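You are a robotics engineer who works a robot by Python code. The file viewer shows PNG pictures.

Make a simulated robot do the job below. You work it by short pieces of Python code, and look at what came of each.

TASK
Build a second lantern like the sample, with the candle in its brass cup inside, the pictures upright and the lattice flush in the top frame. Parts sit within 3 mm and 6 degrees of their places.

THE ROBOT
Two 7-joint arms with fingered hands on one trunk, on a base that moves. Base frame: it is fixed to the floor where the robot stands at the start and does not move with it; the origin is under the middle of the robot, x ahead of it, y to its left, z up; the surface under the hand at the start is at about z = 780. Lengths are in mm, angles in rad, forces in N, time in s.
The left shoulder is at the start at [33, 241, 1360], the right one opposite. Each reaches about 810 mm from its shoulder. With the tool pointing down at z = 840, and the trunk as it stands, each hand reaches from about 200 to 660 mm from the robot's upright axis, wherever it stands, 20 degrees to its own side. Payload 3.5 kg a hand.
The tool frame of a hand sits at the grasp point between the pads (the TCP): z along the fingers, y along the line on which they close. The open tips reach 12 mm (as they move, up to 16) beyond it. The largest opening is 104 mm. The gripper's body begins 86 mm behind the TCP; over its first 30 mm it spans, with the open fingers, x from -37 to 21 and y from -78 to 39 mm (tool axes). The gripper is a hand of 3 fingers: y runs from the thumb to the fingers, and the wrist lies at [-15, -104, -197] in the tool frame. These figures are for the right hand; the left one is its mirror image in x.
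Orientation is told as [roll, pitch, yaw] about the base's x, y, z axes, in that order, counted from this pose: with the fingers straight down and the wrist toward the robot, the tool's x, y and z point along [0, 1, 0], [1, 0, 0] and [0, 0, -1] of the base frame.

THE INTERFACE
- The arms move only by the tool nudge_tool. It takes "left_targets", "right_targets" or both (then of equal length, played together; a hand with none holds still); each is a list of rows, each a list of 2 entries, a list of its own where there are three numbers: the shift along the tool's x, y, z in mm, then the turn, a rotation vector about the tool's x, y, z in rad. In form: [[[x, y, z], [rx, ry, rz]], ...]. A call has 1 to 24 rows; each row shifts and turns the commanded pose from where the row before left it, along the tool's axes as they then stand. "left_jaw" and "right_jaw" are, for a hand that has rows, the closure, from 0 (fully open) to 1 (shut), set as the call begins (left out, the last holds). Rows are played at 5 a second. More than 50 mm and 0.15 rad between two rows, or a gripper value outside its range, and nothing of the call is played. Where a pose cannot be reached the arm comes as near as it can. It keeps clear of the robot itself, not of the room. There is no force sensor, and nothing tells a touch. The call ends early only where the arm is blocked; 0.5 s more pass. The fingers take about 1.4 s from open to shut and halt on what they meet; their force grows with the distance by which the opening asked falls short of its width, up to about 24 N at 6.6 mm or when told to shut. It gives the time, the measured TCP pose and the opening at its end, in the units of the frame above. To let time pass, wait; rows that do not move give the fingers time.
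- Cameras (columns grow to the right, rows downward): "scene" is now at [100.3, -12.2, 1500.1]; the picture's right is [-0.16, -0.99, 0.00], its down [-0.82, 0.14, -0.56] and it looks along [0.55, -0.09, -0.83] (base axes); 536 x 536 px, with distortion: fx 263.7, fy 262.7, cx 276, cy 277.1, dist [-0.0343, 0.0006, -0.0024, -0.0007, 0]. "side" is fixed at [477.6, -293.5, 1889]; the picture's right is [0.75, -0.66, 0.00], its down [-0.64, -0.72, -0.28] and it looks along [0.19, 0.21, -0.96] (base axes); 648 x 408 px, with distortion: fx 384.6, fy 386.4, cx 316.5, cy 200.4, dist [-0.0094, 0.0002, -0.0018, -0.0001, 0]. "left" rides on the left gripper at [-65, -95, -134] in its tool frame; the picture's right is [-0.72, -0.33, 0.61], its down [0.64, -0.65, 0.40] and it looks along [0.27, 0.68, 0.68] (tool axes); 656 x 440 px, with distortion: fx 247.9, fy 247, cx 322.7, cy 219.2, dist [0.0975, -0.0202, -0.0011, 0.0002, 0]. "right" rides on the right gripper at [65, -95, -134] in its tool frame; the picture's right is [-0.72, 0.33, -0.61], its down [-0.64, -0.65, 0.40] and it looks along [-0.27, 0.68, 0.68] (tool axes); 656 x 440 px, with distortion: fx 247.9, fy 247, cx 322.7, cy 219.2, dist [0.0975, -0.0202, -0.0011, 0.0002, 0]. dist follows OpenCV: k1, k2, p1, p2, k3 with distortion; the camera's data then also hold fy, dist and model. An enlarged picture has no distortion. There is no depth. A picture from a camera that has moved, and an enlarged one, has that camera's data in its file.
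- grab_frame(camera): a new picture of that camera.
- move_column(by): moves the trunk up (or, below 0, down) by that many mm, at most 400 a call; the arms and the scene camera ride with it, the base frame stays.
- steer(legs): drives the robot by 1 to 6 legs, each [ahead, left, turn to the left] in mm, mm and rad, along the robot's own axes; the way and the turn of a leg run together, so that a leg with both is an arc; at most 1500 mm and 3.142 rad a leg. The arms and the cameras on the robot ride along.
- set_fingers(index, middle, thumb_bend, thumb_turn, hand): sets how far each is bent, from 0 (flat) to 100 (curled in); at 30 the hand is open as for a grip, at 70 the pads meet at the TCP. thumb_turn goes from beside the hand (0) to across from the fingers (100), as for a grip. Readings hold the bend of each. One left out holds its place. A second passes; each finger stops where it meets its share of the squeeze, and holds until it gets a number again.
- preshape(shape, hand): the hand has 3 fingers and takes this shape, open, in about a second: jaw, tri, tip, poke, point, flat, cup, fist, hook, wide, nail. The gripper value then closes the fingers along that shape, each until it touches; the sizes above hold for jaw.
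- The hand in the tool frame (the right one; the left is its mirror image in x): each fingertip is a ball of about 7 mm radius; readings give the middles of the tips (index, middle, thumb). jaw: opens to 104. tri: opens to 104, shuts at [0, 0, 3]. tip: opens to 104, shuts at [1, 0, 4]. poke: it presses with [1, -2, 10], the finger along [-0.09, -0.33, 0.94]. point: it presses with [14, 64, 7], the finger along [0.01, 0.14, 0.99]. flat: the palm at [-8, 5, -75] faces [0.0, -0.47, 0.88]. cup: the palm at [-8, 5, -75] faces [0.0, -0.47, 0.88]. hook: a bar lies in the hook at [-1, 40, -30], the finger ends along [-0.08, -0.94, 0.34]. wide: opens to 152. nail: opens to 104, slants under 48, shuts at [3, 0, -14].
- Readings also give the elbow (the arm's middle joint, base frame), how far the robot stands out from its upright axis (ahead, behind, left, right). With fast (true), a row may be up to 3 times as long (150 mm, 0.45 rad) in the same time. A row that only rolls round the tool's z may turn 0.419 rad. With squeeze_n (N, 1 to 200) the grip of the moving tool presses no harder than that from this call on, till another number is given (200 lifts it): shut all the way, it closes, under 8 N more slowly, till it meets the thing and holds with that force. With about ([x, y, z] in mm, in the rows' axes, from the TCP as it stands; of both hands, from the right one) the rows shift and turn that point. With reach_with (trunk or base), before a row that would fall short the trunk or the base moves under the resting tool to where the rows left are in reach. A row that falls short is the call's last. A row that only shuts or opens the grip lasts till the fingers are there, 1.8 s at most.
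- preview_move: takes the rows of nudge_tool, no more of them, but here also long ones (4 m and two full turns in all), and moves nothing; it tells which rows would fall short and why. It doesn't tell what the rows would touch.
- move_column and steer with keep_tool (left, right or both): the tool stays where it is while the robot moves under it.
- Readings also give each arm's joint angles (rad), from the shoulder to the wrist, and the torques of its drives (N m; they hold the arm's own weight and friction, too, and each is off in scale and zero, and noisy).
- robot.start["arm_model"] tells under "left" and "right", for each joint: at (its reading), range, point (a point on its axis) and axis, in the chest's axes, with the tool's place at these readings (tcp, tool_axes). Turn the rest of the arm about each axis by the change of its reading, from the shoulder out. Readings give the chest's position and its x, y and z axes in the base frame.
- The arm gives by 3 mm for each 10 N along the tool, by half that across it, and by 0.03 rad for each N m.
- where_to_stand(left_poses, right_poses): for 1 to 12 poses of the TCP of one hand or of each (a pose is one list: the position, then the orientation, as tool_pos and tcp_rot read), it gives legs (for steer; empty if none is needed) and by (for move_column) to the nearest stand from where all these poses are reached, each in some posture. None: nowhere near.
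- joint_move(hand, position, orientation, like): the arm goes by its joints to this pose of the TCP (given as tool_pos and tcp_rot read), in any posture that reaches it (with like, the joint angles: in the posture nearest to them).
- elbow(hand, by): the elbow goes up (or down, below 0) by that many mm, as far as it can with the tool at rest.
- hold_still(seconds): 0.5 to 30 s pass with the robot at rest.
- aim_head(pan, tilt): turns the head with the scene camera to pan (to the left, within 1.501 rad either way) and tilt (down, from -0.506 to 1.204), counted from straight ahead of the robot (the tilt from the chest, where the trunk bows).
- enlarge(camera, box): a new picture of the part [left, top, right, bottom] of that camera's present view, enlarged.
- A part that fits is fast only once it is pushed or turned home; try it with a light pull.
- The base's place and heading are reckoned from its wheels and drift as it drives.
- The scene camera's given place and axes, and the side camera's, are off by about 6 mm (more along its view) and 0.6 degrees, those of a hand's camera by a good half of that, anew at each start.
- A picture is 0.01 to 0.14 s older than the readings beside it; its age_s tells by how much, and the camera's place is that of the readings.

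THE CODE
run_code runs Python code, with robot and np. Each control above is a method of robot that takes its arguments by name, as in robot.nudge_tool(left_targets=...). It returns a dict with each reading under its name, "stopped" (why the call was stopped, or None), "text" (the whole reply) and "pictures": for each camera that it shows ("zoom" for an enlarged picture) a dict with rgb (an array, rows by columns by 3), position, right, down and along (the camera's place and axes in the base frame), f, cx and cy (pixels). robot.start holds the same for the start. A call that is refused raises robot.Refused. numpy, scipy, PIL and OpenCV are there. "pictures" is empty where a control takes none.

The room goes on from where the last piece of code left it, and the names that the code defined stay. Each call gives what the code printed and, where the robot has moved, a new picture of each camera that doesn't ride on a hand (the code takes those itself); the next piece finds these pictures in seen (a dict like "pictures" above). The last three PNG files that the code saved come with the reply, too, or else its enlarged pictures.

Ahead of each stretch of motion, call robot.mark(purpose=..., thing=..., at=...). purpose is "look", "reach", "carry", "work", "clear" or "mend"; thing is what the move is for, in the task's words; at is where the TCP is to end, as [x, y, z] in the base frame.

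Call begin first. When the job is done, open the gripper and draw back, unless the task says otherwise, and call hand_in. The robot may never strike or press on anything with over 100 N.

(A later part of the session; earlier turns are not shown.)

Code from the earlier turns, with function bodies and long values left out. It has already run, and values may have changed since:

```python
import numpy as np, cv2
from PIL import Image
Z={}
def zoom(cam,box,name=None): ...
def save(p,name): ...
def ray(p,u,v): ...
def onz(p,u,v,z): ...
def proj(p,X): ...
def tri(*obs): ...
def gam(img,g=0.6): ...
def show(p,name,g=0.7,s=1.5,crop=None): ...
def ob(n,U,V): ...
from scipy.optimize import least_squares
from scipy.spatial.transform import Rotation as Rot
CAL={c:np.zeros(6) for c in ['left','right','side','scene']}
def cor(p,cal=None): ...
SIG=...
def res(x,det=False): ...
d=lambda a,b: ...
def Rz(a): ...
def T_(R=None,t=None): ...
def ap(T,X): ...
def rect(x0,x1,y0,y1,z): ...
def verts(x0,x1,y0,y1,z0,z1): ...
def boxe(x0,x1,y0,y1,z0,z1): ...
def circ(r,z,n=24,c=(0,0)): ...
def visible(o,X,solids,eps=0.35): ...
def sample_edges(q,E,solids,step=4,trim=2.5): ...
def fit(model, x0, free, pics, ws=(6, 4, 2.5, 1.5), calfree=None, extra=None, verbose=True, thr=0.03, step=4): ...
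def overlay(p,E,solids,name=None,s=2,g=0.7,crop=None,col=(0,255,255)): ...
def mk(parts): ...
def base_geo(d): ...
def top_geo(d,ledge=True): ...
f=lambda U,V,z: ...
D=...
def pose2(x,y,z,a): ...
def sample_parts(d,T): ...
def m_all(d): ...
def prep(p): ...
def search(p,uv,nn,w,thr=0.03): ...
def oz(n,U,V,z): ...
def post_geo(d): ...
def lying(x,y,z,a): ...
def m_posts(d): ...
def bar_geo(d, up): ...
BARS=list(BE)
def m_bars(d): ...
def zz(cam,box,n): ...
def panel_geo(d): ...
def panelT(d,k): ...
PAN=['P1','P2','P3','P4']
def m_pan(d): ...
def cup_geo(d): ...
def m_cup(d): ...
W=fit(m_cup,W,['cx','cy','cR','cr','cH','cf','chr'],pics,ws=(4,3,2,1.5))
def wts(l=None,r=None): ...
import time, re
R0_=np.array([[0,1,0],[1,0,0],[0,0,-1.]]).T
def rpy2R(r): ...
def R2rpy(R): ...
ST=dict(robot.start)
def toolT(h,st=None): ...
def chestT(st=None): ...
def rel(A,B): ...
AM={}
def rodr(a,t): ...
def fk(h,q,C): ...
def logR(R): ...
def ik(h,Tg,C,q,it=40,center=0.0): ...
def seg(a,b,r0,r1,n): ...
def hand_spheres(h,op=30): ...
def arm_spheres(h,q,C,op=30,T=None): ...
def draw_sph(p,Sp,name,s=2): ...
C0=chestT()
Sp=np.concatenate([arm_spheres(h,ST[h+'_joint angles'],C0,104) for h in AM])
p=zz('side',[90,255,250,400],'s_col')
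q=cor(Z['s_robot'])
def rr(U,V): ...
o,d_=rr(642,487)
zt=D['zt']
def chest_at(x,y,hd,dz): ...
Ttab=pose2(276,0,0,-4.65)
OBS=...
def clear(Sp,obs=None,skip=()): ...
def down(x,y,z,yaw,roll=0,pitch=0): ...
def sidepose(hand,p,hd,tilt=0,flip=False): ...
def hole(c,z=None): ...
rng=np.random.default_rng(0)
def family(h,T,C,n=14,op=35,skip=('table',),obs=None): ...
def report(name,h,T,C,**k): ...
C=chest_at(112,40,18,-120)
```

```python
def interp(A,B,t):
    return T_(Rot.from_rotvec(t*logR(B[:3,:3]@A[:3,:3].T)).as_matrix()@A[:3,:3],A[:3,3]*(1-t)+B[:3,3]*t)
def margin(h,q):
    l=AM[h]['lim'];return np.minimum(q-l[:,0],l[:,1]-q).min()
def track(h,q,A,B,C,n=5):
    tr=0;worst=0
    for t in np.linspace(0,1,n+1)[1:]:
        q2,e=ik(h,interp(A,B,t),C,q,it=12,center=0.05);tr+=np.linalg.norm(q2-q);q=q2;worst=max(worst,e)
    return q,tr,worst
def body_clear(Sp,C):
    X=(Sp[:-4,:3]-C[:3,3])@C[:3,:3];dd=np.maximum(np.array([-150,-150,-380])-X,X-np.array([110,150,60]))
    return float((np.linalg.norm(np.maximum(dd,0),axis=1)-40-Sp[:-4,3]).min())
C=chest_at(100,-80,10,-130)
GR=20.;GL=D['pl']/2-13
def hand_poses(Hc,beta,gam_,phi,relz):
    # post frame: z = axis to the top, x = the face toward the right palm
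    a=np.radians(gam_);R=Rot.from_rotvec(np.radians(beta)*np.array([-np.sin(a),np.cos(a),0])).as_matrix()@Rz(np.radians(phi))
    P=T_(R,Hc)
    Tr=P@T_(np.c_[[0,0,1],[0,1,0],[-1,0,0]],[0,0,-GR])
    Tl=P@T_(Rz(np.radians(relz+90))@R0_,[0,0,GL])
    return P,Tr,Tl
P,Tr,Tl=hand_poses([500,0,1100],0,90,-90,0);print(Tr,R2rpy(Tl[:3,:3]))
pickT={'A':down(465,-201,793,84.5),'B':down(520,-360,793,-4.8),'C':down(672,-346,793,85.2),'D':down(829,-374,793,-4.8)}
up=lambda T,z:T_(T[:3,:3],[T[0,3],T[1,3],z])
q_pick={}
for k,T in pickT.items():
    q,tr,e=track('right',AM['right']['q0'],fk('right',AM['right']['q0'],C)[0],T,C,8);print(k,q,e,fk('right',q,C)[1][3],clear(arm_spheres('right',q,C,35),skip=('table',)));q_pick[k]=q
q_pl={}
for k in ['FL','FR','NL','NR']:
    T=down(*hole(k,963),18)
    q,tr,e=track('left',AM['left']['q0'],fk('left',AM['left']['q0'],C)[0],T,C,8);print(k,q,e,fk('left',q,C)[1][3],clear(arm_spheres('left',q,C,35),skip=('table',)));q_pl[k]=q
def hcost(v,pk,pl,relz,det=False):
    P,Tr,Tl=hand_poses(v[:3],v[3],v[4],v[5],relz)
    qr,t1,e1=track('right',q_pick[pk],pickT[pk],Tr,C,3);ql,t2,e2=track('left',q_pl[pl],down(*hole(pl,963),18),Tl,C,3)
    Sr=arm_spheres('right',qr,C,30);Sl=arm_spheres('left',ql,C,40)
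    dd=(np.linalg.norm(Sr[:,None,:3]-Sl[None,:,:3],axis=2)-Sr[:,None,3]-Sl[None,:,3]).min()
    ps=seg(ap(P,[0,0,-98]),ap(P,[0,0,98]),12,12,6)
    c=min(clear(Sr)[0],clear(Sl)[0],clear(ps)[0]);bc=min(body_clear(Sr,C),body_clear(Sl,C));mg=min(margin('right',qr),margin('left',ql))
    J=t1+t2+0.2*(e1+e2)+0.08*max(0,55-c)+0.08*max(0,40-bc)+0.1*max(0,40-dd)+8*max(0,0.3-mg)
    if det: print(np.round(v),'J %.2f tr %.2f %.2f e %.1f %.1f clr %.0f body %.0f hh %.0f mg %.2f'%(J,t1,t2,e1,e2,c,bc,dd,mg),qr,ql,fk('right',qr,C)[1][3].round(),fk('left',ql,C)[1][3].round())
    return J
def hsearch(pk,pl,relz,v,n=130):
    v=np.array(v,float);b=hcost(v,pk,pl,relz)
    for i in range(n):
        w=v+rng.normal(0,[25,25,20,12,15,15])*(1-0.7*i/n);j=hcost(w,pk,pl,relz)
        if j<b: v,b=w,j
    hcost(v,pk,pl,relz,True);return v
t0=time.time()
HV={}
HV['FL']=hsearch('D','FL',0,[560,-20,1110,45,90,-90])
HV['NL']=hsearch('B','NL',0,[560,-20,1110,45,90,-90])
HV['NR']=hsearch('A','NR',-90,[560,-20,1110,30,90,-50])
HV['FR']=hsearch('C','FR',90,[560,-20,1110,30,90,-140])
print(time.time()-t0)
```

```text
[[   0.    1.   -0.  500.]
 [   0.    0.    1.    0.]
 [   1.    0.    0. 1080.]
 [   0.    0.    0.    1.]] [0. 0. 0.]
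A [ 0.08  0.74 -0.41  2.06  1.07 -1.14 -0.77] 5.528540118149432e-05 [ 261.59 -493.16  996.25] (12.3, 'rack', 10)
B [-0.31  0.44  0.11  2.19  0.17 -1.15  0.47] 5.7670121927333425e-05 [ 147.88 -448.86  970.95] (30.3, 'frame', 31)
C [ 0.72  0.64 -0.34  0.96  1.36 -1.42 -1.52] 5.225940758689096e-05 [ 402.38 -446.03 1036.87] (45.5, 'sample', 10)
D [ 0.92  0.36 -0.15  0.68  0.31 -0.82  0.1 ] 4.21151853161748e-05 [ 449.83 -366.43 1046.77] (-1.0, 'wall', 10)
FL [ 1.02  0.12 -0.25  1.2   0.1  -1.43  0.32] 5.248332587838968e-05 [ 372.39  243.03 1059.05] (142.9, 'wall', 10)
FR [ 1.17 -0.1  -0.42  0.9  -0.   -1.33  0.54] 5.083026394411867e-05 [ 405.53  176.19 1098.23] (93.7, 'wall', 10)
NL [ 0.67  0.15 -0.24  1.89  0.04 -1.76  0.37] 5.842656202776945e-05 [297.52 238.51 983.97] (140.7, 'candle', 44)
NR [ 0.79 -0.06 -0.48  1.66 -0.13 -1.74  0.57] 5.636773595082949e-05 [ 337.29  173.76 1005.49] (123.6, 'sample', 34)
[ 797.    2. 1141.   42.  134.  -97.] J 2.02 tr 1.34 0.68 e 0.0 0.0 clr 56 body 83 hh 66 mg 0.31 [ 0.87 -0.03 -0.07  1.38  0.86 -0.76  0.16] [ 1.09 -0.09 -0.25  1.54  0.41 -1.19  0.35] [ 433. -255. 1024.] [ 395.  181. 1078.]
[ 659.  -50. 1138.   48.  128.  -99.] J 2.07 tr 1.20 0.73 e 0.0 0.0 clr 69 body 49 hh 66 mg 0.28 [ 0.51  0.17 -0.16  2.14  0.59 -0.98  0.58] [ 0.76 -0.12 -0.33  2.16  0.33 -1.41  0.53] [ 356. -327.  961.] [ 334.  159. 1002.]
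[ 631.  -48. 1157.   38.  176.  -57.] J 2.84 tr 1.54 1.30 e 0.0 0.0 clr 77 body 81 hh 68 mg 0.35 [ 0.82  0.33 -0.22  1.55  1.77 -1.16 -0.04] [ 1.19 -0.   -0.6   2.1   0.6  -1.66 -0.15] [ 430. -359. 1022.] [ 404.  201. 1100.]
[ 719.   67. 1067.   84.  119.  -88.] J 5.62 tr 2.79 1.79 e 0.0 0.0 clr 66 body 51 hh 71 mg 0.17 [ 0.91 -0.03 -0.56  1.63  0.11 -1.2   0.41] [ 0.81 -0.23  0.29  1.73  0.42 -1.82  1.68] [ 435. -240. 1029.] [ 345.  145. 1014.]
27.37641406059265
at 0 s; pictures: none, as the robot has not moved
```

```python
STANCE='G0';CAL['G0']=np.zeros(6)
def Gmat(c): return T_(Rot.from_rotvec(c[:3]).as_matrix(),c[3:])
def G(): return Gmat(CAL[STANCE])
def cor(p,cal=None):
    cal=CAL if cal is None else cal
    if '_R' not in p:
        R=np.array([p['right'],p['down'],p['along']],float).T;U_,_,Vt=np.linalg.svd(R);p['_R']=U_@Vt
    T=T_(p['_R'],p['position'])@Gmat(cal[p['cam']])
    if p.get('adj'): T=T@Gmat(cal[p['adj']])
    if p['cam']!='side': T=Gmat(cal[p.get('st','G0')])@T
    q=dict(p);q['position']=T[:3,3];q['right'],q['down'],q['along']=T[:3,:3].T
    return q
LOG=[]
def upd(r):
    for k,v in r.items():
        if k not in('pictures','text'): ST[k]=v
    LOG.append({k:v for k,v in ST.items() if k not in('pictures','arm_model')})
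    if r.get('stopped'): print('STOPPED:',r['stopped'])
    return r
def TW(h): return G()@toolT(h)
def CW(): return G()@chestT()
def status(hs=('left','right')):
    for h in hs:
        T=TW(h);print(h,T[:3,3],np.degrees(R2rpy(T[:3,:3])),'open',ST[h+'_opening'],'q',np.array(ST[h+'_joint angles']),'elb',ST[h+'_elbow'])
def mark(purpose,thing,T):
    X=T[:3,3] if np.ndim(T)==2 else np.array(T,float)
    robot.mark(purpose=purpose,thing=thing,at=[float(v) for v in ap(np.linalg.inv(G()),X).round(1)])
def dense(way,rad=40):
    # polyline of poses with rounded corners -> dense list
    out=[way[0]];cur=way[0]
    dist=lambda A,B:max(np.linalg.norm(A[:3,3]-B[:3,3]),330*np.linalg.norm(logR(B[:3,:3]@A[:3,:3].T)),1e-6)
    for i in range(1,len(way)):
        if i<len(way)-1:
            r=rad[i-1] if np.ndim(rad) else rad
            a=interp(way[i],way[i-1],min(.5,r/dist(way[i],way[i-1])));b=interp(way[i],way[i+1],min(.5,r/dist(way[i],way[i+1])))
            out+=[interp(cur,a,t) for t in np.linspace(0,1,21)[1:]]
            out+=[interp(interp(a,way[i],t),interp(way[i],b,t),t) for t in np.linspace(0,1,11)[1:]];cur=b
        else: out+=[interp(cur,way[i],t) for t in np.linspace(0,1,21)[1:]]
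    return out
def plen(dn,v,w): return np.r_[0,np.cumsum([max(np.linalg.norm(a[:3,3]-b[:3,3])/v,np.linalg.norm(logR(b[:3,:3]@a[:3,:3].T))/w,1e-9) for a,b in zip(dn,dn[1:])])]
def resample(dn,s,n):
    wv=np.ones(n)
    if n>=5: wv[0]=wv[-1]=0.45;wv[1]=wv[-2]=0.85
    out=[]
    for x in np.cumsum(wv)/wv.sum()*s[-1]:
        i=min(max(np.searchsorted(s,x)-1,0),len(dn)-2);out.append(interp(dn[i],dn[i+1],min(1,(x-s[i])/(s[i+1]-s[i]))))
    return out
def plan(ways,v=44,w=0.135,rad=40,n=None):
    dn={h:dense([TW(h)]+list(x),rad[h] if isinstance(rad,dict) else rad) for h,x in ways.items()};s={h:plen(d,v,w) for h,d in dn.items()}
    L=max(x[-1] for x in s.values())
    if n is None: n=int(np.ceil(L)) if L<=4 else int(np.ceil(L+1.4))
    n=max(n,1)
    return {h:[TW(h)]+resample(dn[h],s[h],n) for h in ways}
def rows_of(P): return [rel(a,b) for a,b in zip(P,P[1:])]
def check(pl,op=40,skip=('table',),held=None,prev=True):
    C=CW()
    for h,P in pl.items():
        q=np.array(ST[h+'_joint angles']);worst=(1e9,);we=0;mg=9;ez=1e9;hw=(1e9,)
        for i,T in enumerate(P[1:]):
            q,e=ik(h,T,C,q,it=14,center=0.03);we=max(we,e);mg=min(mg,margin(h,q));ez=min(ez,fk(h,q,C)[1][3][2])
            c=clear(arm_spheres(h,q,C,op,T),skip=skip)
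            if c[0]<worst[0]: worst=c+(i,)
            if held and h in held:
                Sp=held[h].copy();Sp[:,:3]=ap(T,Sp[:,:3]);c=clear(Sp,skip=skip)
                if c[0]<hw[0]: hw=c+(i,)
        print(h,len(P)-1,'rows; clear',worst,'held',hw if held and h in held else '-','ikerr %.1f margin %.2f elbow z %.0f'%(we,mg,ez),q)
    if prev:
        k={}
        for h,P in pl.items():
            if len(P)>25: P=[P[i] for i in np.linspace(0,len(P)-1,25).round().astype(int)]
            k[h+'_targets']=rows_of(P)
        print(robot.preview_move(**k)['text'].split('\n')[0][:400])
def play(pl,jaw=None,quiet=False,**kw):
    R={h:rows_of(P) for h,P in pl.items()};n=len(next(iter(R.values())));k=int(np.ceil(n/24));cut=np.linspace(0,n,k+1).round().astype(int)
    for a,b in zip(cut,cut[1:]):
        args={h+'_targets':r[a:b] for h,r in R.items()}
        if a==0:
            for h,j in (jaw or {}).items(): args[h+'_jaw']=float(j)
        r=upd(robot.nudge_tool(**args,**kw))
        if r.get('stopped'): print(r['text'][:600]);break
    if not quiet:
        for h,P in pl.items():
            T=TW(h);print(h,'at',T[:3,3],np.degrees(R2rpy(T[:3,:3])),'err',T[:3,3]-P[-1][:3,3],np.degrees(logR(T[:3,:3]@P[-1][:3,:3].T)),'open',ST[h+'_opening'],'elb',ST[h+'_elbow'])
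    return r
J=lambda op:float(np.clip(1-op/104,0,1))
FULL={'left':(656,440),'right':(656,440),'scene':(536,536),'side':(648,408)}
SHOT=[0]
def frame(cam):
    p=robot.grab_frame(camera=cam)['pictures'][cam];p['cam']=cam;p['st']=STANCE;return p
def shots(cam,boxes,adj=True,minw=None):
    # boxes: list of point sets (world) to frame
    f=frame(cam);q=cor(f);Wd,Ht=FULL[cam];out=[];SHOT[0]+=1;key=None
    if adj and cam!='side': key='a%d'%SHOT[0];CAL[key]=np.zeros(6)
    for X in boxes:
        X=np.atleast_2d(X)
        if ((X-q['position'])@q['along']).min()<15: continue
        uv=proj(q,X);lo=uv.min(0)-4;hi=uv.max(0)+4;c=(lo+hi)/2;w=max(hi[0]-lo[0],(hi[1]-lo[1])*Wd/Ht,minw or Wd/6);w=min(w,Wd);hh=w*Ht/Wd
        if not(-w/2<c[0]<Wd+w/2 and -hh/2<c[1]<Ht+hh/2): continue
        l=np.clip(c[0]-w/2,0,Wd-w);t=np.clip(c[1]-hh/2,0,Ht-hh)
        p=zoom(cam,[int(l),int(t),min(Wd,int(l+w)+1),min(Ht,int(t+hh)+1)]);p['cam']=cam;p['st']=STANCE;p['adj']=key;out.append(p)
    return out
def around(X,r,rz=None): 
    rz=r if rz is None else rz
    return np.array(X)[:3]+np.array([[a*r,b*r,c*rz] for a in(-1,1) for b in(-1,1) for c in(-1,1)])
robot.mark(purpose='reach',thing='brass cup',at=[615,15,800])
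th=np.radians(10);tgt=np.array([100,-80])-np.array(ST['robot x, y, heading'][:2])
# an arc: the chord is turned by half the turn
leg=Rz(-th/2)[:2,:2]@tgt
r=upd(robot.steer(legs=[[float(leg[0]),float(leg[1]),float(th)]]));print(r['text'])
```

```text
time_s: 1.6
left_tool_pos: [499.5, 21.0, 1112.9]
left_tcp_rot: [-0.001, 0.002, 0.171]
left_opening: 103.6
left_shape: jaw
left_bend: [30.0, 30.0, 30.0, 97.0]
left_fingertips: [[-5.8, 58.2, 2.3], [10.5, 58.7, 3.1], [0.0, -59.4, 1.8]]
left_joint angles: [0.457, -0.14, -0.635, 2.119, -0.269, -2.002, 0.492]
left_joint torques: [8.5, -3.67, 0.93, 2.58, -0.12, 0.27, 0.12]
left_elbow: [243.4, 126.0, 1101.9]
right_tool_pos: [537.2, -267.9, 1073.9]
right_tcp_rot: [0.001, 0.001, 0.173]
right_opening: 103.6
right_shape: jaw
right_bend: [30.0, 30.0, 30.0, 97.0]
right_fingertips: [[6.0, 58.8, 3.2], [-10.7, 59.1, 3.7], [-0.1, -59.2, 2.0]]
right_joint angles: [0.173, 0.407, -0.087, 2.36, 0.314, -1.777, 0.351]
right_joint torques: [8.53, 4.1, 2.55, 4.03, -0.03, 0.32, 0.06]
right_elbow: [261.9, -416.2, 1087.0]
trunk travel left (down, up): [-455.0, 299.0]
robot x, y, heading: [97.6, -85.3, 0.168]
stands out: [485.0, 240.0, 299.0, 423.0]
chest position: [116.5, -80.6, 1362.1]
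chest axes: [[0.9844, 0.1716, -0.0376], [-0.1717, 0.9851, 0.0004], [0.0372, 0.006, 0.9993]]
head pan, tilt: [-0.166, 0.979]
at 2 s; pictures: scene, side
```

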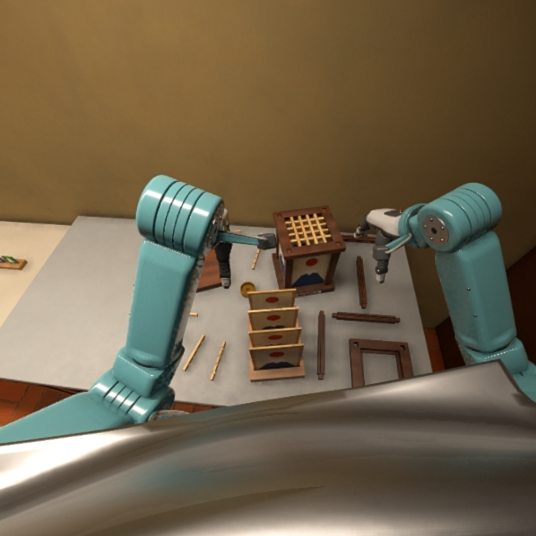

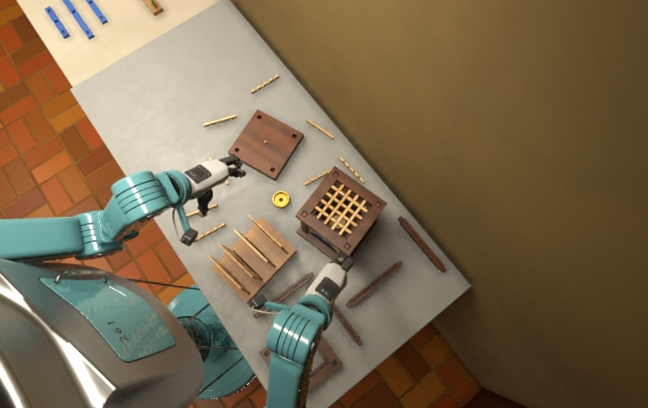

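```python
PARTS={}
def build():
    PARTS['base']=[pose2(W['bx'],W['by'],zt,W['ba']),*base_geo(D)]
    PARTS['frame']=[pose2(W['tx'],W['ty'],zt,W['ta']),*top_geo(D)]
    E,So=mk(sample_parts(D,np.eye(4)));PARTS['sample']=[pose2(W['sx'],W['sy'],zt,W['sa']),E,[(b[0],b[1],b[2],b[3],b[4]+T[2,3],b[5]+T[2,3]) for T,b in So]]
    for k in 'ABCD': PARTS[k]=[lying(W[k+'x'],W[k+'y'],zt+D['pw']/2,W[k+'a']),*post_geo(D)]
    for k in BARS: PARTS[k]=[pose2(W[k+'x'],W[k+'y'],zt,W[k+'a']),*bar_geo(D,k[0]=='u')]
    for k in PAN: PARTS[k]=[panelT(W,k),*panel_geo(D)]
    b=(-W['kl']/2,W['kl']/2,-W['kw']/2,W['kw']/2,0,D['rz']-zt);PARTS['rack']=[pose2(W['kx'],W['ky'],zt,W['ka']),boxe(*b),[b]]
    for v in PARTS.values(): v[1]=np.array(v[1],float)
build()
def world(use=None,over=None):
    over=over or {}
    return mk([(over.get(k,T),e if (use is None or k in use) else [],b) for k,(T,e,b) in PARTS.items()])
def add_mask(p,grow=1.0):
    q=cor(p);m=np.zeros(p['rgb'].shape[:2],np.uint8)
    for h in AM:
        Sp=arm_spheres(h,ST[h+'_joint angles'],CW(),ST[h+'_opening'],TW(h))
        if p['cam']==h: Sp=np.r_[Sp[3:34]]
        for x in Sp:
            dv=x[:3]-q['position'];n=np.linalg.norm(dv)
            if n<x[3]*1.2: continue
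            a=dv/n;e1=np.cross(a,[.3,.5,.8]);e1/=np.linalg.norm(e1);e2=np.cross(a,e1);t=np.linspace(0,2*np.pi,16,endpoint=False)
            ring=x[:3]+x[3]*grow*(np.cos(t)[:,None]*e1+np.sin(t)[:,None]*e2)
            dd=(ring-q['position']);cs=dd@q['along']/np.linalg.norm(dd,axis=1)
            if cs.min()<0.35: continue
            cv2.fillConvexPoly(m,np.clip(proj(q,ring),-3e4,3e4).round().astype(np.int32),1)
    p['mask']=m>0;return p
for n,p in Z.items(): p['st']='G0'
STANCE='G1';CAL['G1']=np.zeros(6)
pb=[around([684,-156,890],100,105),around([446,-70,870],105,90),around([696,180,795],110,15),around([520,-300,790],130,10)]
K1=[add_mask(p) for c in ('scene','left','right') for p in shots(c,pb,adj=False)]
GS=np.r_[1e-4,1e-4,0.01,5,5,0.1]
E,So=world(['sample','base','frame','rack']+PAN)
_,cal=fit(lambda d:(E,So),{},[],K1,ws=(10,6,3,1.5),calfree={'G1':(np.zeros(6),GS)},step=6)
print(np.degrees(cal['G1'][:3]),cal['G1'][3:]);CAL.update(cal)
overlay(K1[0],E,So,'a.png');overlay(K1[4],E,So,'b.png');overlay(K1[-4],E,So,'c.png');print([p['cam'] for p in K1])
```

```text
n [707, 752, 39, 489, 699, 726, 286, 750, 665, 624] med [0.68 0.2  0.81 0.25 0.64 0.6  0.8  0.25 0.32 0.28]

[ 0.07 -0.04 -0.09] [-1.7   2.61 -0.46]
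['scene', 'scene', 'scene', 'scene', 'left', 'left', 'left', 'right', 'right', 'right']
at 2 s; pictures: a.png, b.png, c.png
```

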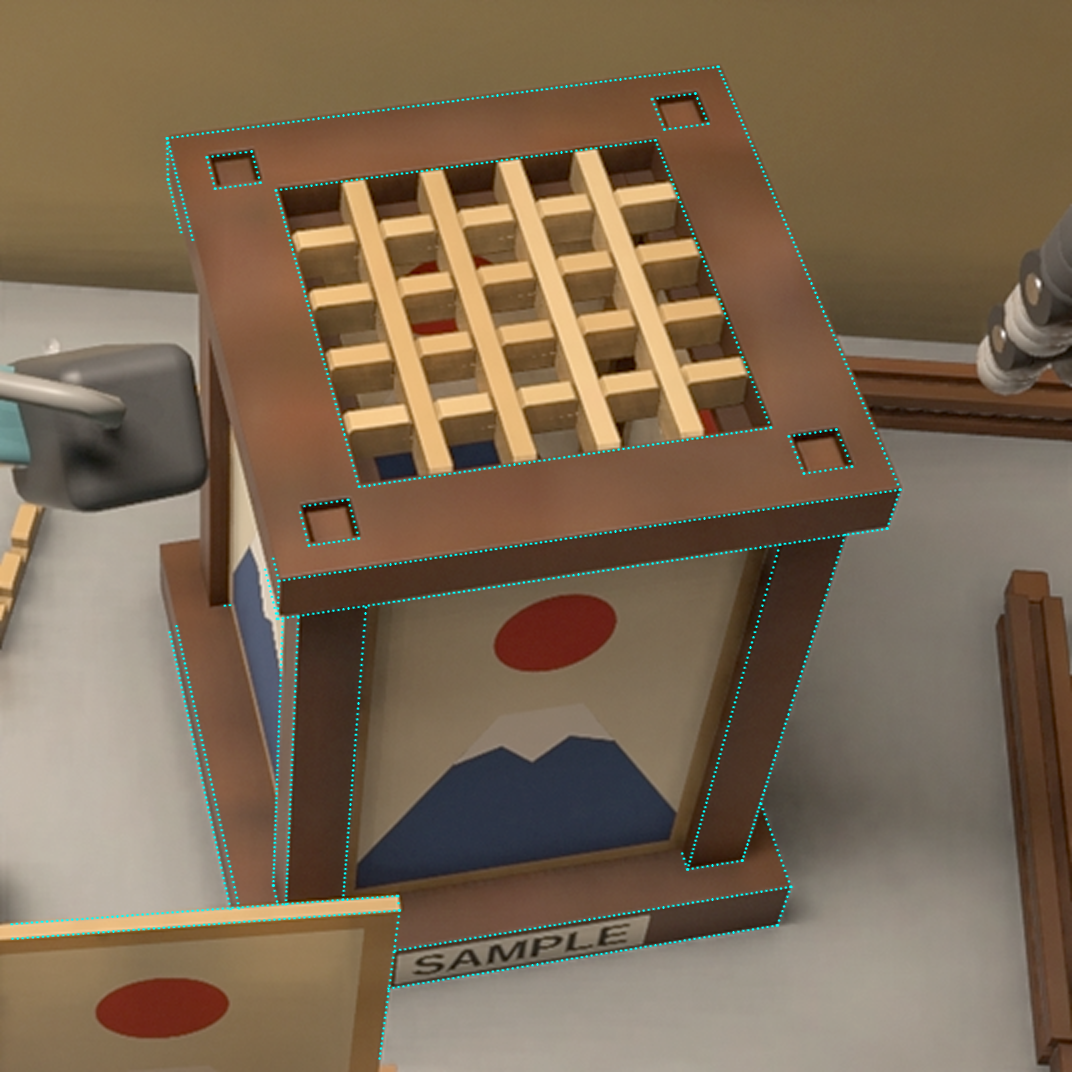

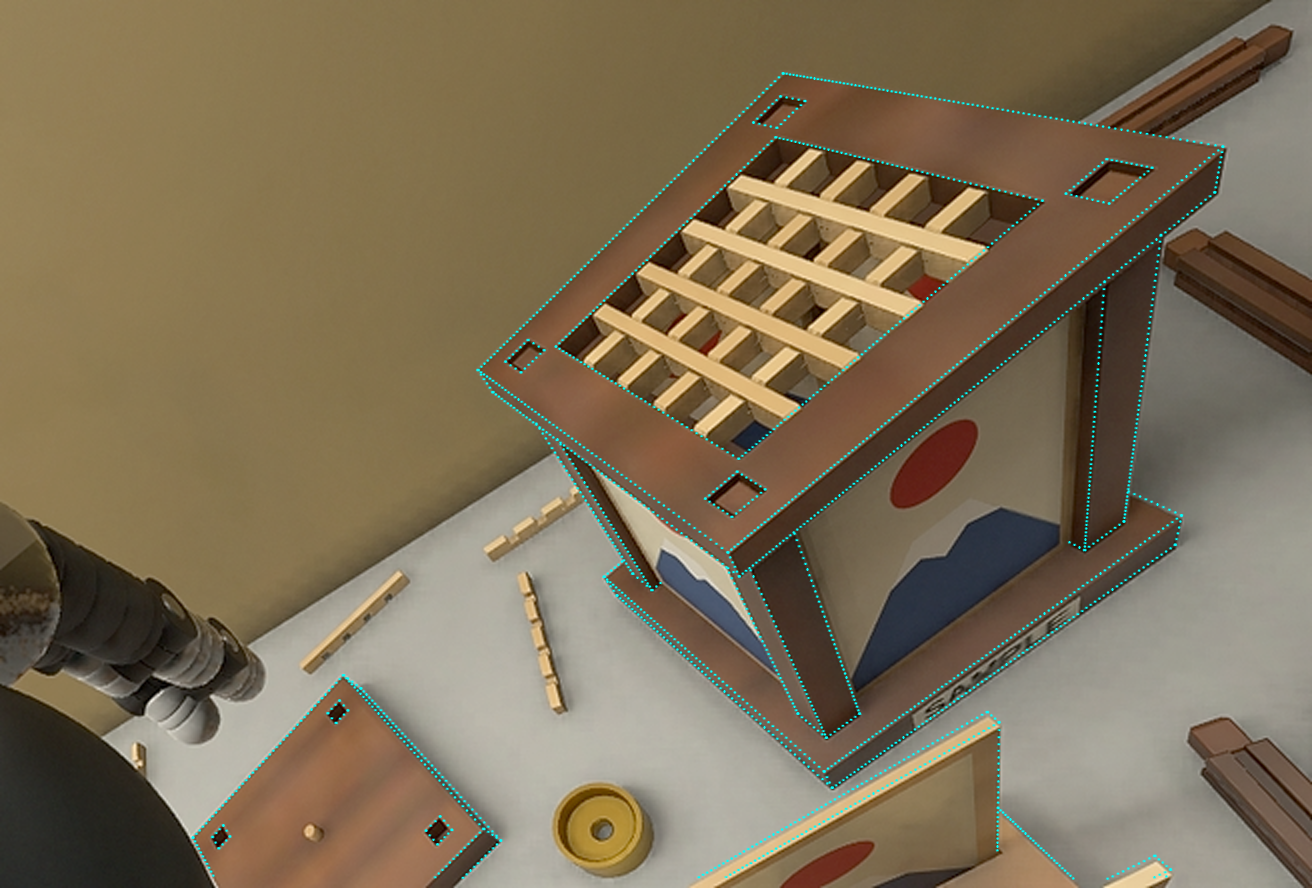

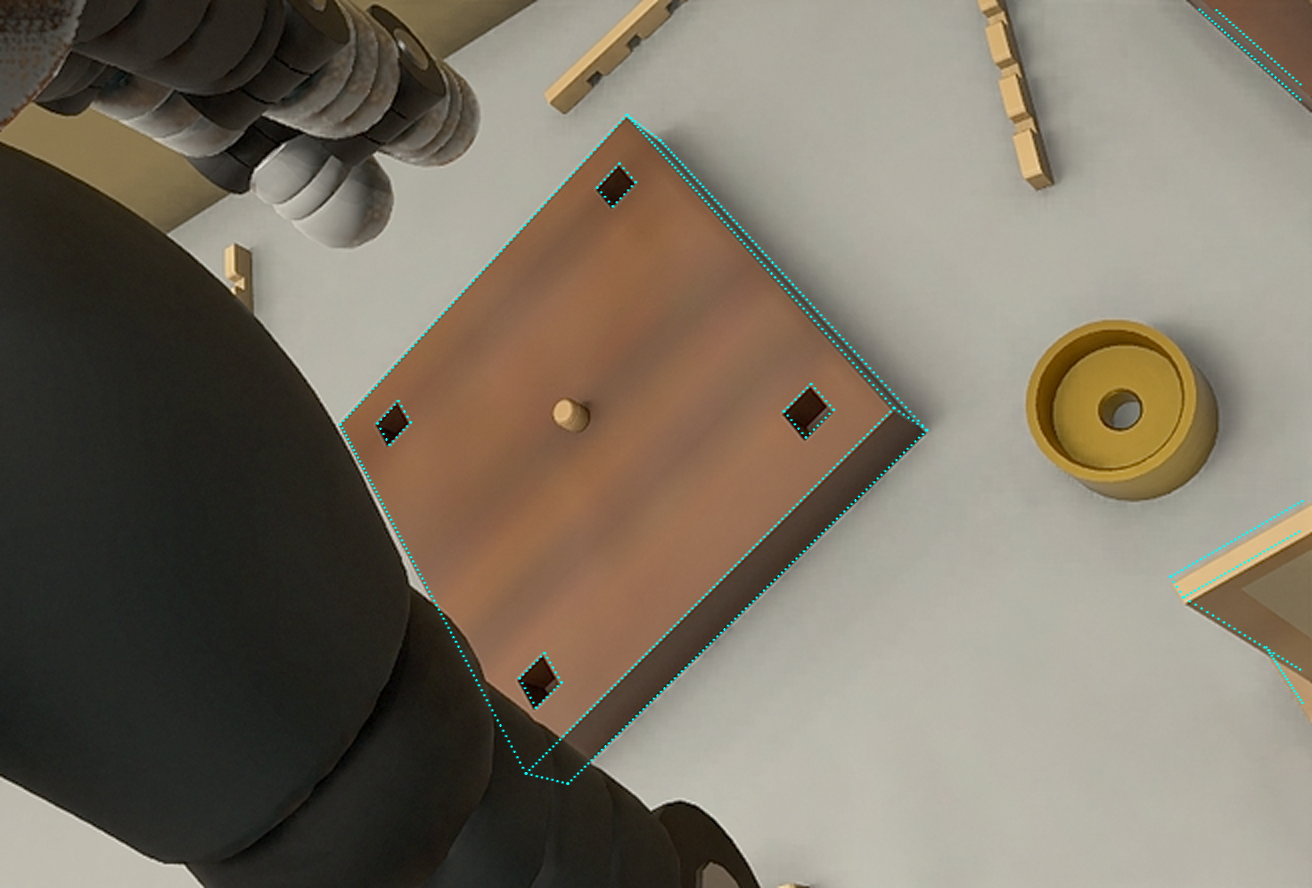

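```python
def repT(p):
    if '_R' not in p:
        R=np.array([p['right'],p['down'],p['along']],float).T;U_,_,Vt=np.linalg.svd(R);p['_R']=U_@Vt
    return T_(p['_R'],p['position'])
def camT(p,cal=None):
    cal=CAL if cal is None else cal
    if 'Tw' in p: T=p['Tw']
    else:
        T=repT(p)@Gmat(cal[p['cam']])
        if p['cam']!='side': T=Gmat(cal[p.get('st','G0')])@T
    if p.get('adj'): T=T@Gmat(cal[p['adj']])
    return T
def cor(p,cal=None):
    T=camT(p,cal);q=dict(p);q['position']=T[:3,3];q['right'],q['down'],q['along']=T[:3,:3].T
    return q
def fit(model,x0,free,pics,ws=(6,4,2.5,1.5),calfree=None,extra=None,verbose=True,thr=0.03,step=4,sig=1.5):
    x=dict(x0);calfree=calfree or {};cal={c:v.copy() for c,v in CAL.items()};sc=np.r_[[1e-3]*3,1,1,1];info={}
    def unpack(v):
        y=dict(x);y.update(zip(free,v[:len(free)]));cc=dict(cal)
        for i,c in enumerate(calfree): cc[c]=v[len(free)+6*i:len(free)+6*i+6]*sc
        return y,cc
    for w in ws:
        E,sol_=model(x);M=[]
        for p in pics:
            q=cor(p,cal);idx,ts,uv,nn=sample_edges(q,E,sol_,step)
            if len(idx)==0: continue
            d,ok=search(p,uv,nn,w,thr)
            if ok.sum(): M.append((p,idx[ok],ts[ok],uv[ok]+d[ok,None]*nn[ok],nn[ok],len(ok)))
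        if not M: print('no edges');return (x,cal) if calfree else x
        def rs(v):
            y,cc=unpack(v);E,_=model(y) if free else (E0,0);r=[]
            for p,idx,ts,tg,nn,_ in M:
                X=E[idx,0]*(1-ts[:,None])+E[idx,1]*ts[:,None]
                r.append(((proj(cor(p,cc),X)-tg)*nn).sum(1))
            pr=[(cc[c]-m)/sg for c,(m,sg) in calfree.items()]
            if extra: pr.append(np.atleast_1d(extra(y,cc)))
            return r,(np.concatenate(pr) if pr else np.zeros(0))
        E0=E;v=np.r_[[x[k] for k in free],np.concatenate([cal[c]/sc for c in calfree]) if calfree else []]
        r,pr=rs(v);f0=np.r_[np.concatenate(r),pr];n=len(f0)-len(pr);Jm=np.zeros((len(f0),len(v)))
        for i in range(len(v)):
            u=v.copy();u[i]+=1e-3;r,pr=rs(u);Jm[:,i]=(np.r_[np.concatenate(r),pr]-f0)/1e-3
        dv=np.zeros(len(v));fs=max(0.4,w/3)
        for it in range(12):
            f=f0+Jm@dv;wt=np.ones(len(f));wt[:n]=1/(1+(f[:n]/fs)**2)/sig**2
            H=Jm.T@(Jm*wt[:,None])+1e-4*np.eye(len(v));dv=-np.linalg.solve(H,Jm.T@(wt*f0))
        v=v+dv;x,cal=unpack(v)
    r,_=rs(v);sd=np.sqrt(np.diag(np.linalg.inv(H)));fit.H=H;fit.sd=sd;fit.med=np.median(np.abs(np.concatenate(r)));fit.n=n
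    if verbose:
        print(' ',' '.join('%s:%d/%d(%.2f)'%(m[0]['cam'][:2],len(a),m[5],np.median(np.abs(a))) for m,a in zip(M,r)))
        if free: print('  '+'  '.join(f"{k}={x[k]:.2f}({sd[i]:.2f})" for i,k in enumerate(free)))
    return (x,cal) if calfree else x
HE=[]
def settle(ps,use,ws=(10,6,3,1.5),rec=True,prior=np.r_[[0.005]*3,2,2,2],verbose=True):
    # finds the pose of one robot camera from the parts named in use
    key=ps[0].get('adj') or 'tmp';CAL[key]=np.zeros(6)
    for p in ps: p['adj']=key
    E,So=world(use);_,cal=fit(lambda d:(E,So),{},[],ps,ws=ws,calfree={key:(np.zeros(6),prior)},step=5,verbose=verbose)
    T=camT(ps[0],cal)
    if verbose: print(' ',ps[0]['cam'],'adj',np.degrees(cal[key][:3]),cal[key][3:],'sd',fit.sd)
    for p in ps: p['Tw']=T
    if rec: HE.append(dict(cam=ps[0]['cam'],st=ps[0]['st'],rep=repT(ps[0]),est=T,cov=np.linalg.inv(fit.H)*np.outer(np.r_[[1e-3]*3,1,1,1],np.r_[[1e-3]*3,1,1,1])))
    return T
def v6(T): return np.r_[logR(T[:3,:3]),T[:3,3]]
MOUNT={h:np.linalg.inv(toolT(h,robot.start))@repT(dict(robot.start['pictures'][h])) for h in AM}
for h in AM: print(h,MOUNT[h])
def handeye(verbose=True):
    sts=sorted({r['st'] for r in HE});cs=['left','right','scene']
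    def un(v):
        cal={c:v[6*i:6*i+6] for i,c in enumerate(cs)};Wt=Gmat(v[18:24])
        for i,s in enumerate(sts):
            a=v[24+3*i:27+3*i];cal[s]=v6(Wt@Gmat(np.r_[0,0,a[0],a[1],a[2],0]))
        return cal
    Ls=[np.linalg.cholesky(np.linalg.inv(r['cov']+np.diag(np.r_[[0.0013]*3,[0.7]*3]**2)*(1 if r['cam']!='scene' else 4))) for r in HE]
    def rs(v,det=False):
        cal=un(v);o=[]
        for r,L in zip(HE,Ls):
            e=v6(np.linalg.inv(Gmat(cal[r['st']])@r['rep']@Gmat(cal[r['cam']]))@r['est']);o.append(e if det else L.T@e)
        if det: return o
        o+=[cal[c]/SIG[c] for c in cs];o.append(v[18:24]/np.r_[.005,.005,1e-5,.01,.01,8]);o.append(v[24:]/np.tile([.02,15,15],len(sts)))
        return np.concatenate(o)
    s=least_squares(rs,np.zeros(24+3*len(sts)),x_scale='jac',loss='soft_l1',f_scale=2);cal=un(s.x);CAL.update(cal)
    if verbose:
        sd=np.sqrt(np.diag(np.linalg.inv(s.jac.T@s.jac)))
        for i,c in enumerate(cs): print(c,np.degrees(cal[c][:3]),cal[c][3:],'sd',sd[6*i+3:6*i+6])
        print(STANCE,np.degrees(cal[STANCE][:3]),cal[STANCE][3:],'rms',np.sqrt((np.array(rs(s.x,True))**2).mean(0))*np.r_[[57.3]*3,1,1,1])
CAL['G1']=np.r_[0,0,-0.0015,-1.5,2,0]
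FIX=['sample','base','frame','rack']+PAN
for c in ('scene','left','right'):
    settle([p for p in K1 if p['cam']==c],FIX)
for c,ns in (('scene',['c_sample','c_rack','c_top']),('left',['l_sample','l_base','l_rack']),('right',['r_sample','r_base','r_rack','r_posts1'])):
    settle([Z[n] for n in ns],FIX,ws=(2,1.5))
handeye()
```

```text
left [[  -0.72    0.64    0.27  -65.02]
 [  -0.33   -0.65    0.68  -93.33]
 [   0.61    0.4     0.68 -136.03]
 [   0.      0.      0.      1.  ]]
right [[  -0.72   -0.64   -0.27   63.27]
 [   0.33   -0.65    0.68  -96.  ]
 [  -0.61    0.41    0.68 -134.27]
 [   0.      0.      0.      1.  ]]
  sc:855/867(0.36) sc:893/898(0.18) sc:47/47(0.37) sc:586/587(0.18)
  scene adj [-0.05  0.   -0.03] [0.34 0.41 0.33] sd [0.29 0.42 0.16 0.31 0.2  0.14]
  le:951/963(0.18) le:887/898(0.23) le:384/401(0.22)
  left adj [ 0.03 -0.03 -0.08] [ 1.33 -0.07  0.33] sd [0.42 0.43 0.39 0.2  0.21 0.11]
  ri:894/907(0.17) ri:796/799(0.21) ri:752/758(0.20)
  right adj [ 0.08 -0.06  0.13] [ 0.42  2.   -0.57] sd [0.31 0.37 0.22 0.13 0.11 0.11]
  sc:947/993(0.29) sc:1025/1046(0.23) sc:832/832(0.14)
  scene adj [-0.08  0.05 -0.02] [-0.7  -0.95  0.72] sd [0.31 0.4  0.13 0.31 0.23 0.14]
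  le:908/921(0.37) le:648/687(0.27) le:1000/1002(0.14)
  left adj [-0.07  0.    0.09] [ 0.25 -0.61  0.38] sd [0.3  0.31 0.26 0.13 0.15 0.09]
  ri:978/1010(0.34) ri:686/689(0.21) ri:1275/1293(0.22) ri:570/614(0.21)
  right adj [ 0.   -0.04  0.02] [0.14 0.16 0.31] sd [0.17 0.27 0.15 0.11 0.08 0.08]
left [ 0.   -0.09 -0.1 ] [ 1.47 -0.95  1.6 ] sd [1.58 1.48 2.05]
right [-0.25  0.14 -0.  ] [ 0.07 -2.06 -2.48] sd [1.45 1.6  2.08]
scene [-0.15 -0.21 -0.09] [ 0.74  6.69 -2.5 ] sd [1.86 1.91 2.24]
G1 [-0.02 -0.01 -0.11] [-2.75  0.62 -0.25] rms [0.04 0.02 0.06 0.08 0.3  0.32]
at 2 s; pictures: none, as the robot has not moved
```

```python
for h in AM:
    f=frame(h);M=np.linalg.inv(toolT(h))@repT(f);print(h,M[:3,3],np.degrees(logR(M[:3,:3]@MOUNT[h][:3,:3].T)))
    Mn=interp(M,MOUNT[h],.5);MOUNT[h]=Mn
Mx=np.diag([-1,1,1.]);Rl=Mx@MOUNT['right'][:3,:3]@np.diag([-1,1,1.]);print(np.degrees(logR(Rl@MOUNT['left'][:3,:3].T)))
Rl=interp(T_(Rl),T_(MOUNT['left'][:3,:3]),.5)[:3,:3]
MOUNT['left']=T_(Rl,[-65,-95,-134]);MOUNT['right']=T_(Mx@Rl@Mx,[65,-95,-134])
for h in AM: print(h,fk(h,ST[h+'_joint angles'],chestT())[0][:3,3]-toolT(h)[:3,3])
Tcup=down(W['cx'],W['cy'],zt+15.5,-50)@T_(t=[-1.5,0,0])
pl=plan({'left':[up(Tcup,1035)],'right':[down(500,-290,1075,35)]})
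check(pl,op=80)
```

```text
left [ -64.64  -96.25 -134.34] [-0.14  0.1   0.11]
right [  65.71  -94.25 -133.74] [ 0.04 -0.14  0.03]
[-0.07 -0.06  0.13]
left [-0.26  0.46  0.85]
right [0.37 2.06 1.63]
left 10 rows; clear (58.5, 'sample', 15, 9) held - ikerr 0.0 margin 0.05 elbow z 1100 [ 0.78  0.07 -0.59  1.36  0.73 -1.36 -0.42]
right 10 rows; clear (80.6, 'sample', 15, 0) held - ikerr 0.0 margin 0.13 elbow z 1092 [-0.    0.72  0.06  2.38  0.84 -1.51  0.1 ]
every row is in reach
at 2 s; pictures: scene, side
```

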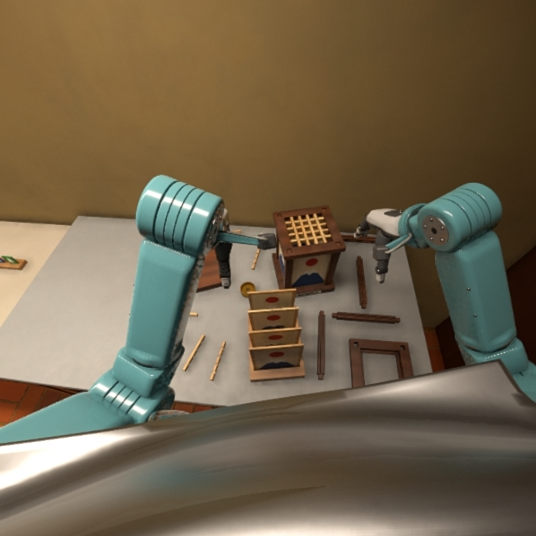

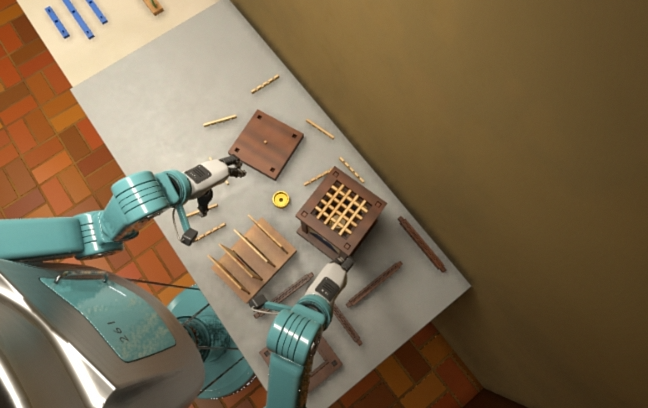

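```python
pl=plan({'left':[up(Tcup,1020)],'right':[down(468,-215,1070,84.5)]})
check(pl,op=70)
mark('reach','brass cup',Tcup)
play(pl,jaw={'left':J(70),'right':J(38)})
r=upd(robot.move_column(by=-130));print(r['text'])
status()
```

```text
left 12 rows; clear (54.7, 'sample', 15, 11) held - ikerr 0.0 margin 0.04 elbow z 1099 [ 0.77  0.08 -0.62  1.33  0.74 -1.31 -0.43]
right 12 rows; clear (82.9, 'sample', 24, 0) held - ikerr 0.0 margin 0.15 elbow z 1092 [ 0.3   0.77 -0.28  2.21  1.29 -1.5  -0.53]
every row is in reach
left at [ 613.98   13.28 1021.81] [  0.11  -0.13 -49.84] err [-0.21 -0.4   1.81] [-0.03 -0.17  0.16] open 68.8 elb [315.3, 232.8, 1169.8]
right at [ 468.46 -212.63 1071.56] [-0.29  0.19 84.46] err [0.46 2.37 1.56] [-0.22 -0.27 -0.04] open 37.7 elb [291.4, -466.0, 1123.8]
time_s: 6.8
left_tool_pos: [615.6, 13.8, 891.6]
left_tcp_rot: [0.002, -0.002, -0.864]
left_opening: 68.8
left_shape: jaw
left_bend: [43.0, 43.0, 44.0, 99.0]
left_fingertips: [[-5.8, 41.9, 3.6], [10.9, 42.1, 4.0], [0.3, -42.5, 4.0]]
left_joint angles: [0.845, 0.199, -0.763, 1.482, 0.815, -1.269, -0.271]
left_joint torques: [11.92, -1.83, 3.68, 3.04, 0.28, 0.44, 0.09]
left_elbow: [324.8, 239.7, 1020.4]
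right_tool_pos: [471.7, -213.6, 940.9]
right_tcp_rot: [-0.007, 0.005, 1.474]
right_opening: 37.7
right_shape: jaw
right_bend: [55.0, 56.0, 55.0, 100.0]
right_fingertips: [[6.3, 27.2, 3.9], [-11.2, 24.6, 3.6], [-0.7, -27.5, 2.4]]
right_joint angles: [0.367, 0.946, -0.382, 2.306, 1.333, -1.332, -0.442]
right_joint torques: [8.11, 6.41, 4.17, 2.42, 0.35, 0.33, 0.07]
right_elbow: [313.6, -530.7, 1056.9]
trunk travel left (down, up): [-325.0, 429.0]
robot x, y, heading: [97.9, -85.6, 0.168]
stands out: [576.0, 240.0, 353.0, 556.0]
chest position: [139.4, -77.1, 1232.3]
chest axes: [[0.9794, 0.171, -0.1071], [-0.172, 0.9851, -0.0001], [0.1055, 0.0185, 0.9943]]
head pan, tilt: [-0.166, 0.979]
left [612.79  13.55 891.41] [  0.11  -0.13 -49.61] open 68.8 q [ 0.84  0.2  -0.76  1.48  0.81 -1.27 -0.27] elb [324.8, 239.7, 1020.4]
right [ 468.47 -213.57  940.76] [-0.41  0.3  84.35] open 37.7 q [ 0.37  0.95 -0.38  2.31  1.33 -1.33 -0.44] elb [313.6, -530.7, 1056.9]
at 7 s; pictures: scene, side
```

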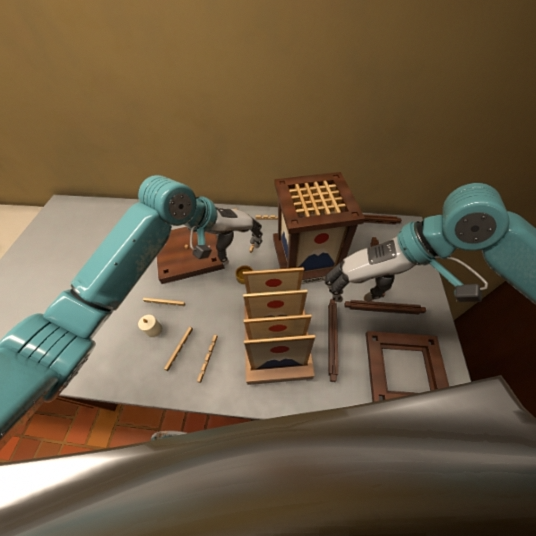

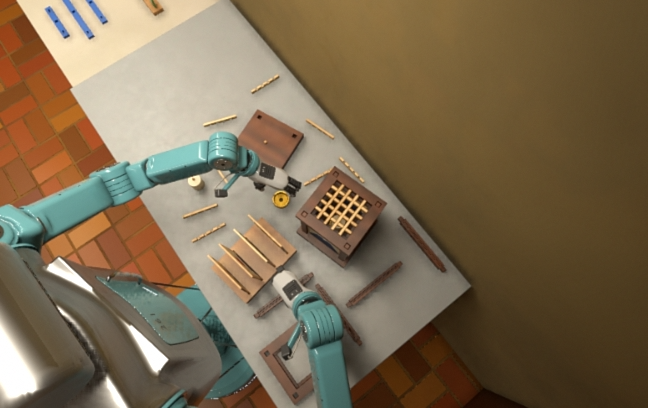

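```python
def Xof(k,r=None):
    T,e,b=PARTS[k];return ap(T,e.reshape(-1,3))
fl=frame('left');fr=frame('right')
Kl=[add_mask(p) for p in shots('left',[Xof('base'),Xof('sample'),Xof('P4'),around([615,15,793],40,12)])]
Kr=[add_mask(p) for p in shots('right',[Xof('A'),Xof('rack'),Xof('sample')])]
Kc=[add_mask(p) for p in shots('scene',[Xof('base'),Xof('sample'),np.r_[Xof('rack'),Xof('P4')],around([462,215,810],35,40)])]
for K in (Kl,Kr,Kc): settle(K,FIX+['A','u2','d4','d3','u3'])
handeye()
im=np.concatenate([gam(fl['rgb'],.7),gam(fr['rgb'],.7)],0);Image.fromarray(cv2.resize(im,None,fx=1.6,fy=1.6,interpolation=cv2.INTER_CUBIC)).save('a.png')
show(Kc[-1],'b.png',0.9,1.5)
Ks=shots('side',[around([462,215,810],35,40)]);show(Ks[0],'c.png',1.2,2)
```

```text
le:981/1029(0.32) le:1052/1103(0.30) le:1240/1293(0.27) le:142/144(0.31)
  left adj [ 0.06 -0.01 -0.16] [-1.63 -1.31  0.33] sd [0.44 0.32 0.26 0.07 0.13 0.04]
  ri:893/904(0.45) ri:1115/1146(0.32) ri:511/590(0.30)
  right adj [-0.    0.08 -0.06] [ 0.78 -1.59 -0.35] sd [0.37 0.4  0.24 0.13 0.12 0.08]
  sc:194/194(0.49) sc:951/978(0.36) sc:1340/1358(0.32) sc:375/383(0.15)
  scene adj [ 0.05 -0.15  0.02] [ 1.22  0.71 -0.25] sd [0.24 0.34 0.12 0.21 0.13 0.09]
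left [ 0.  -0.1 -0.2] [ 0.97 -1.08  2.57] sd [1.17 0.89 1.36]
right [-0.23  0.15 -0.07] [ 0.11 -2.8  -1.72] sd [1.13 0.91 1.3 ]
scene [-0.14 -0.27 -0.14] [ 0.78  6.81 -1.72] sd [1.21 1.35 1.69]
G1 [ 0.01 -0.01 -0.15] [-3.02  1.02  0.42] rms [0.04 0.04 0.06 0.65 0.41 0.27]
at 7 s; pictures: a.png, b.png, c.png
```

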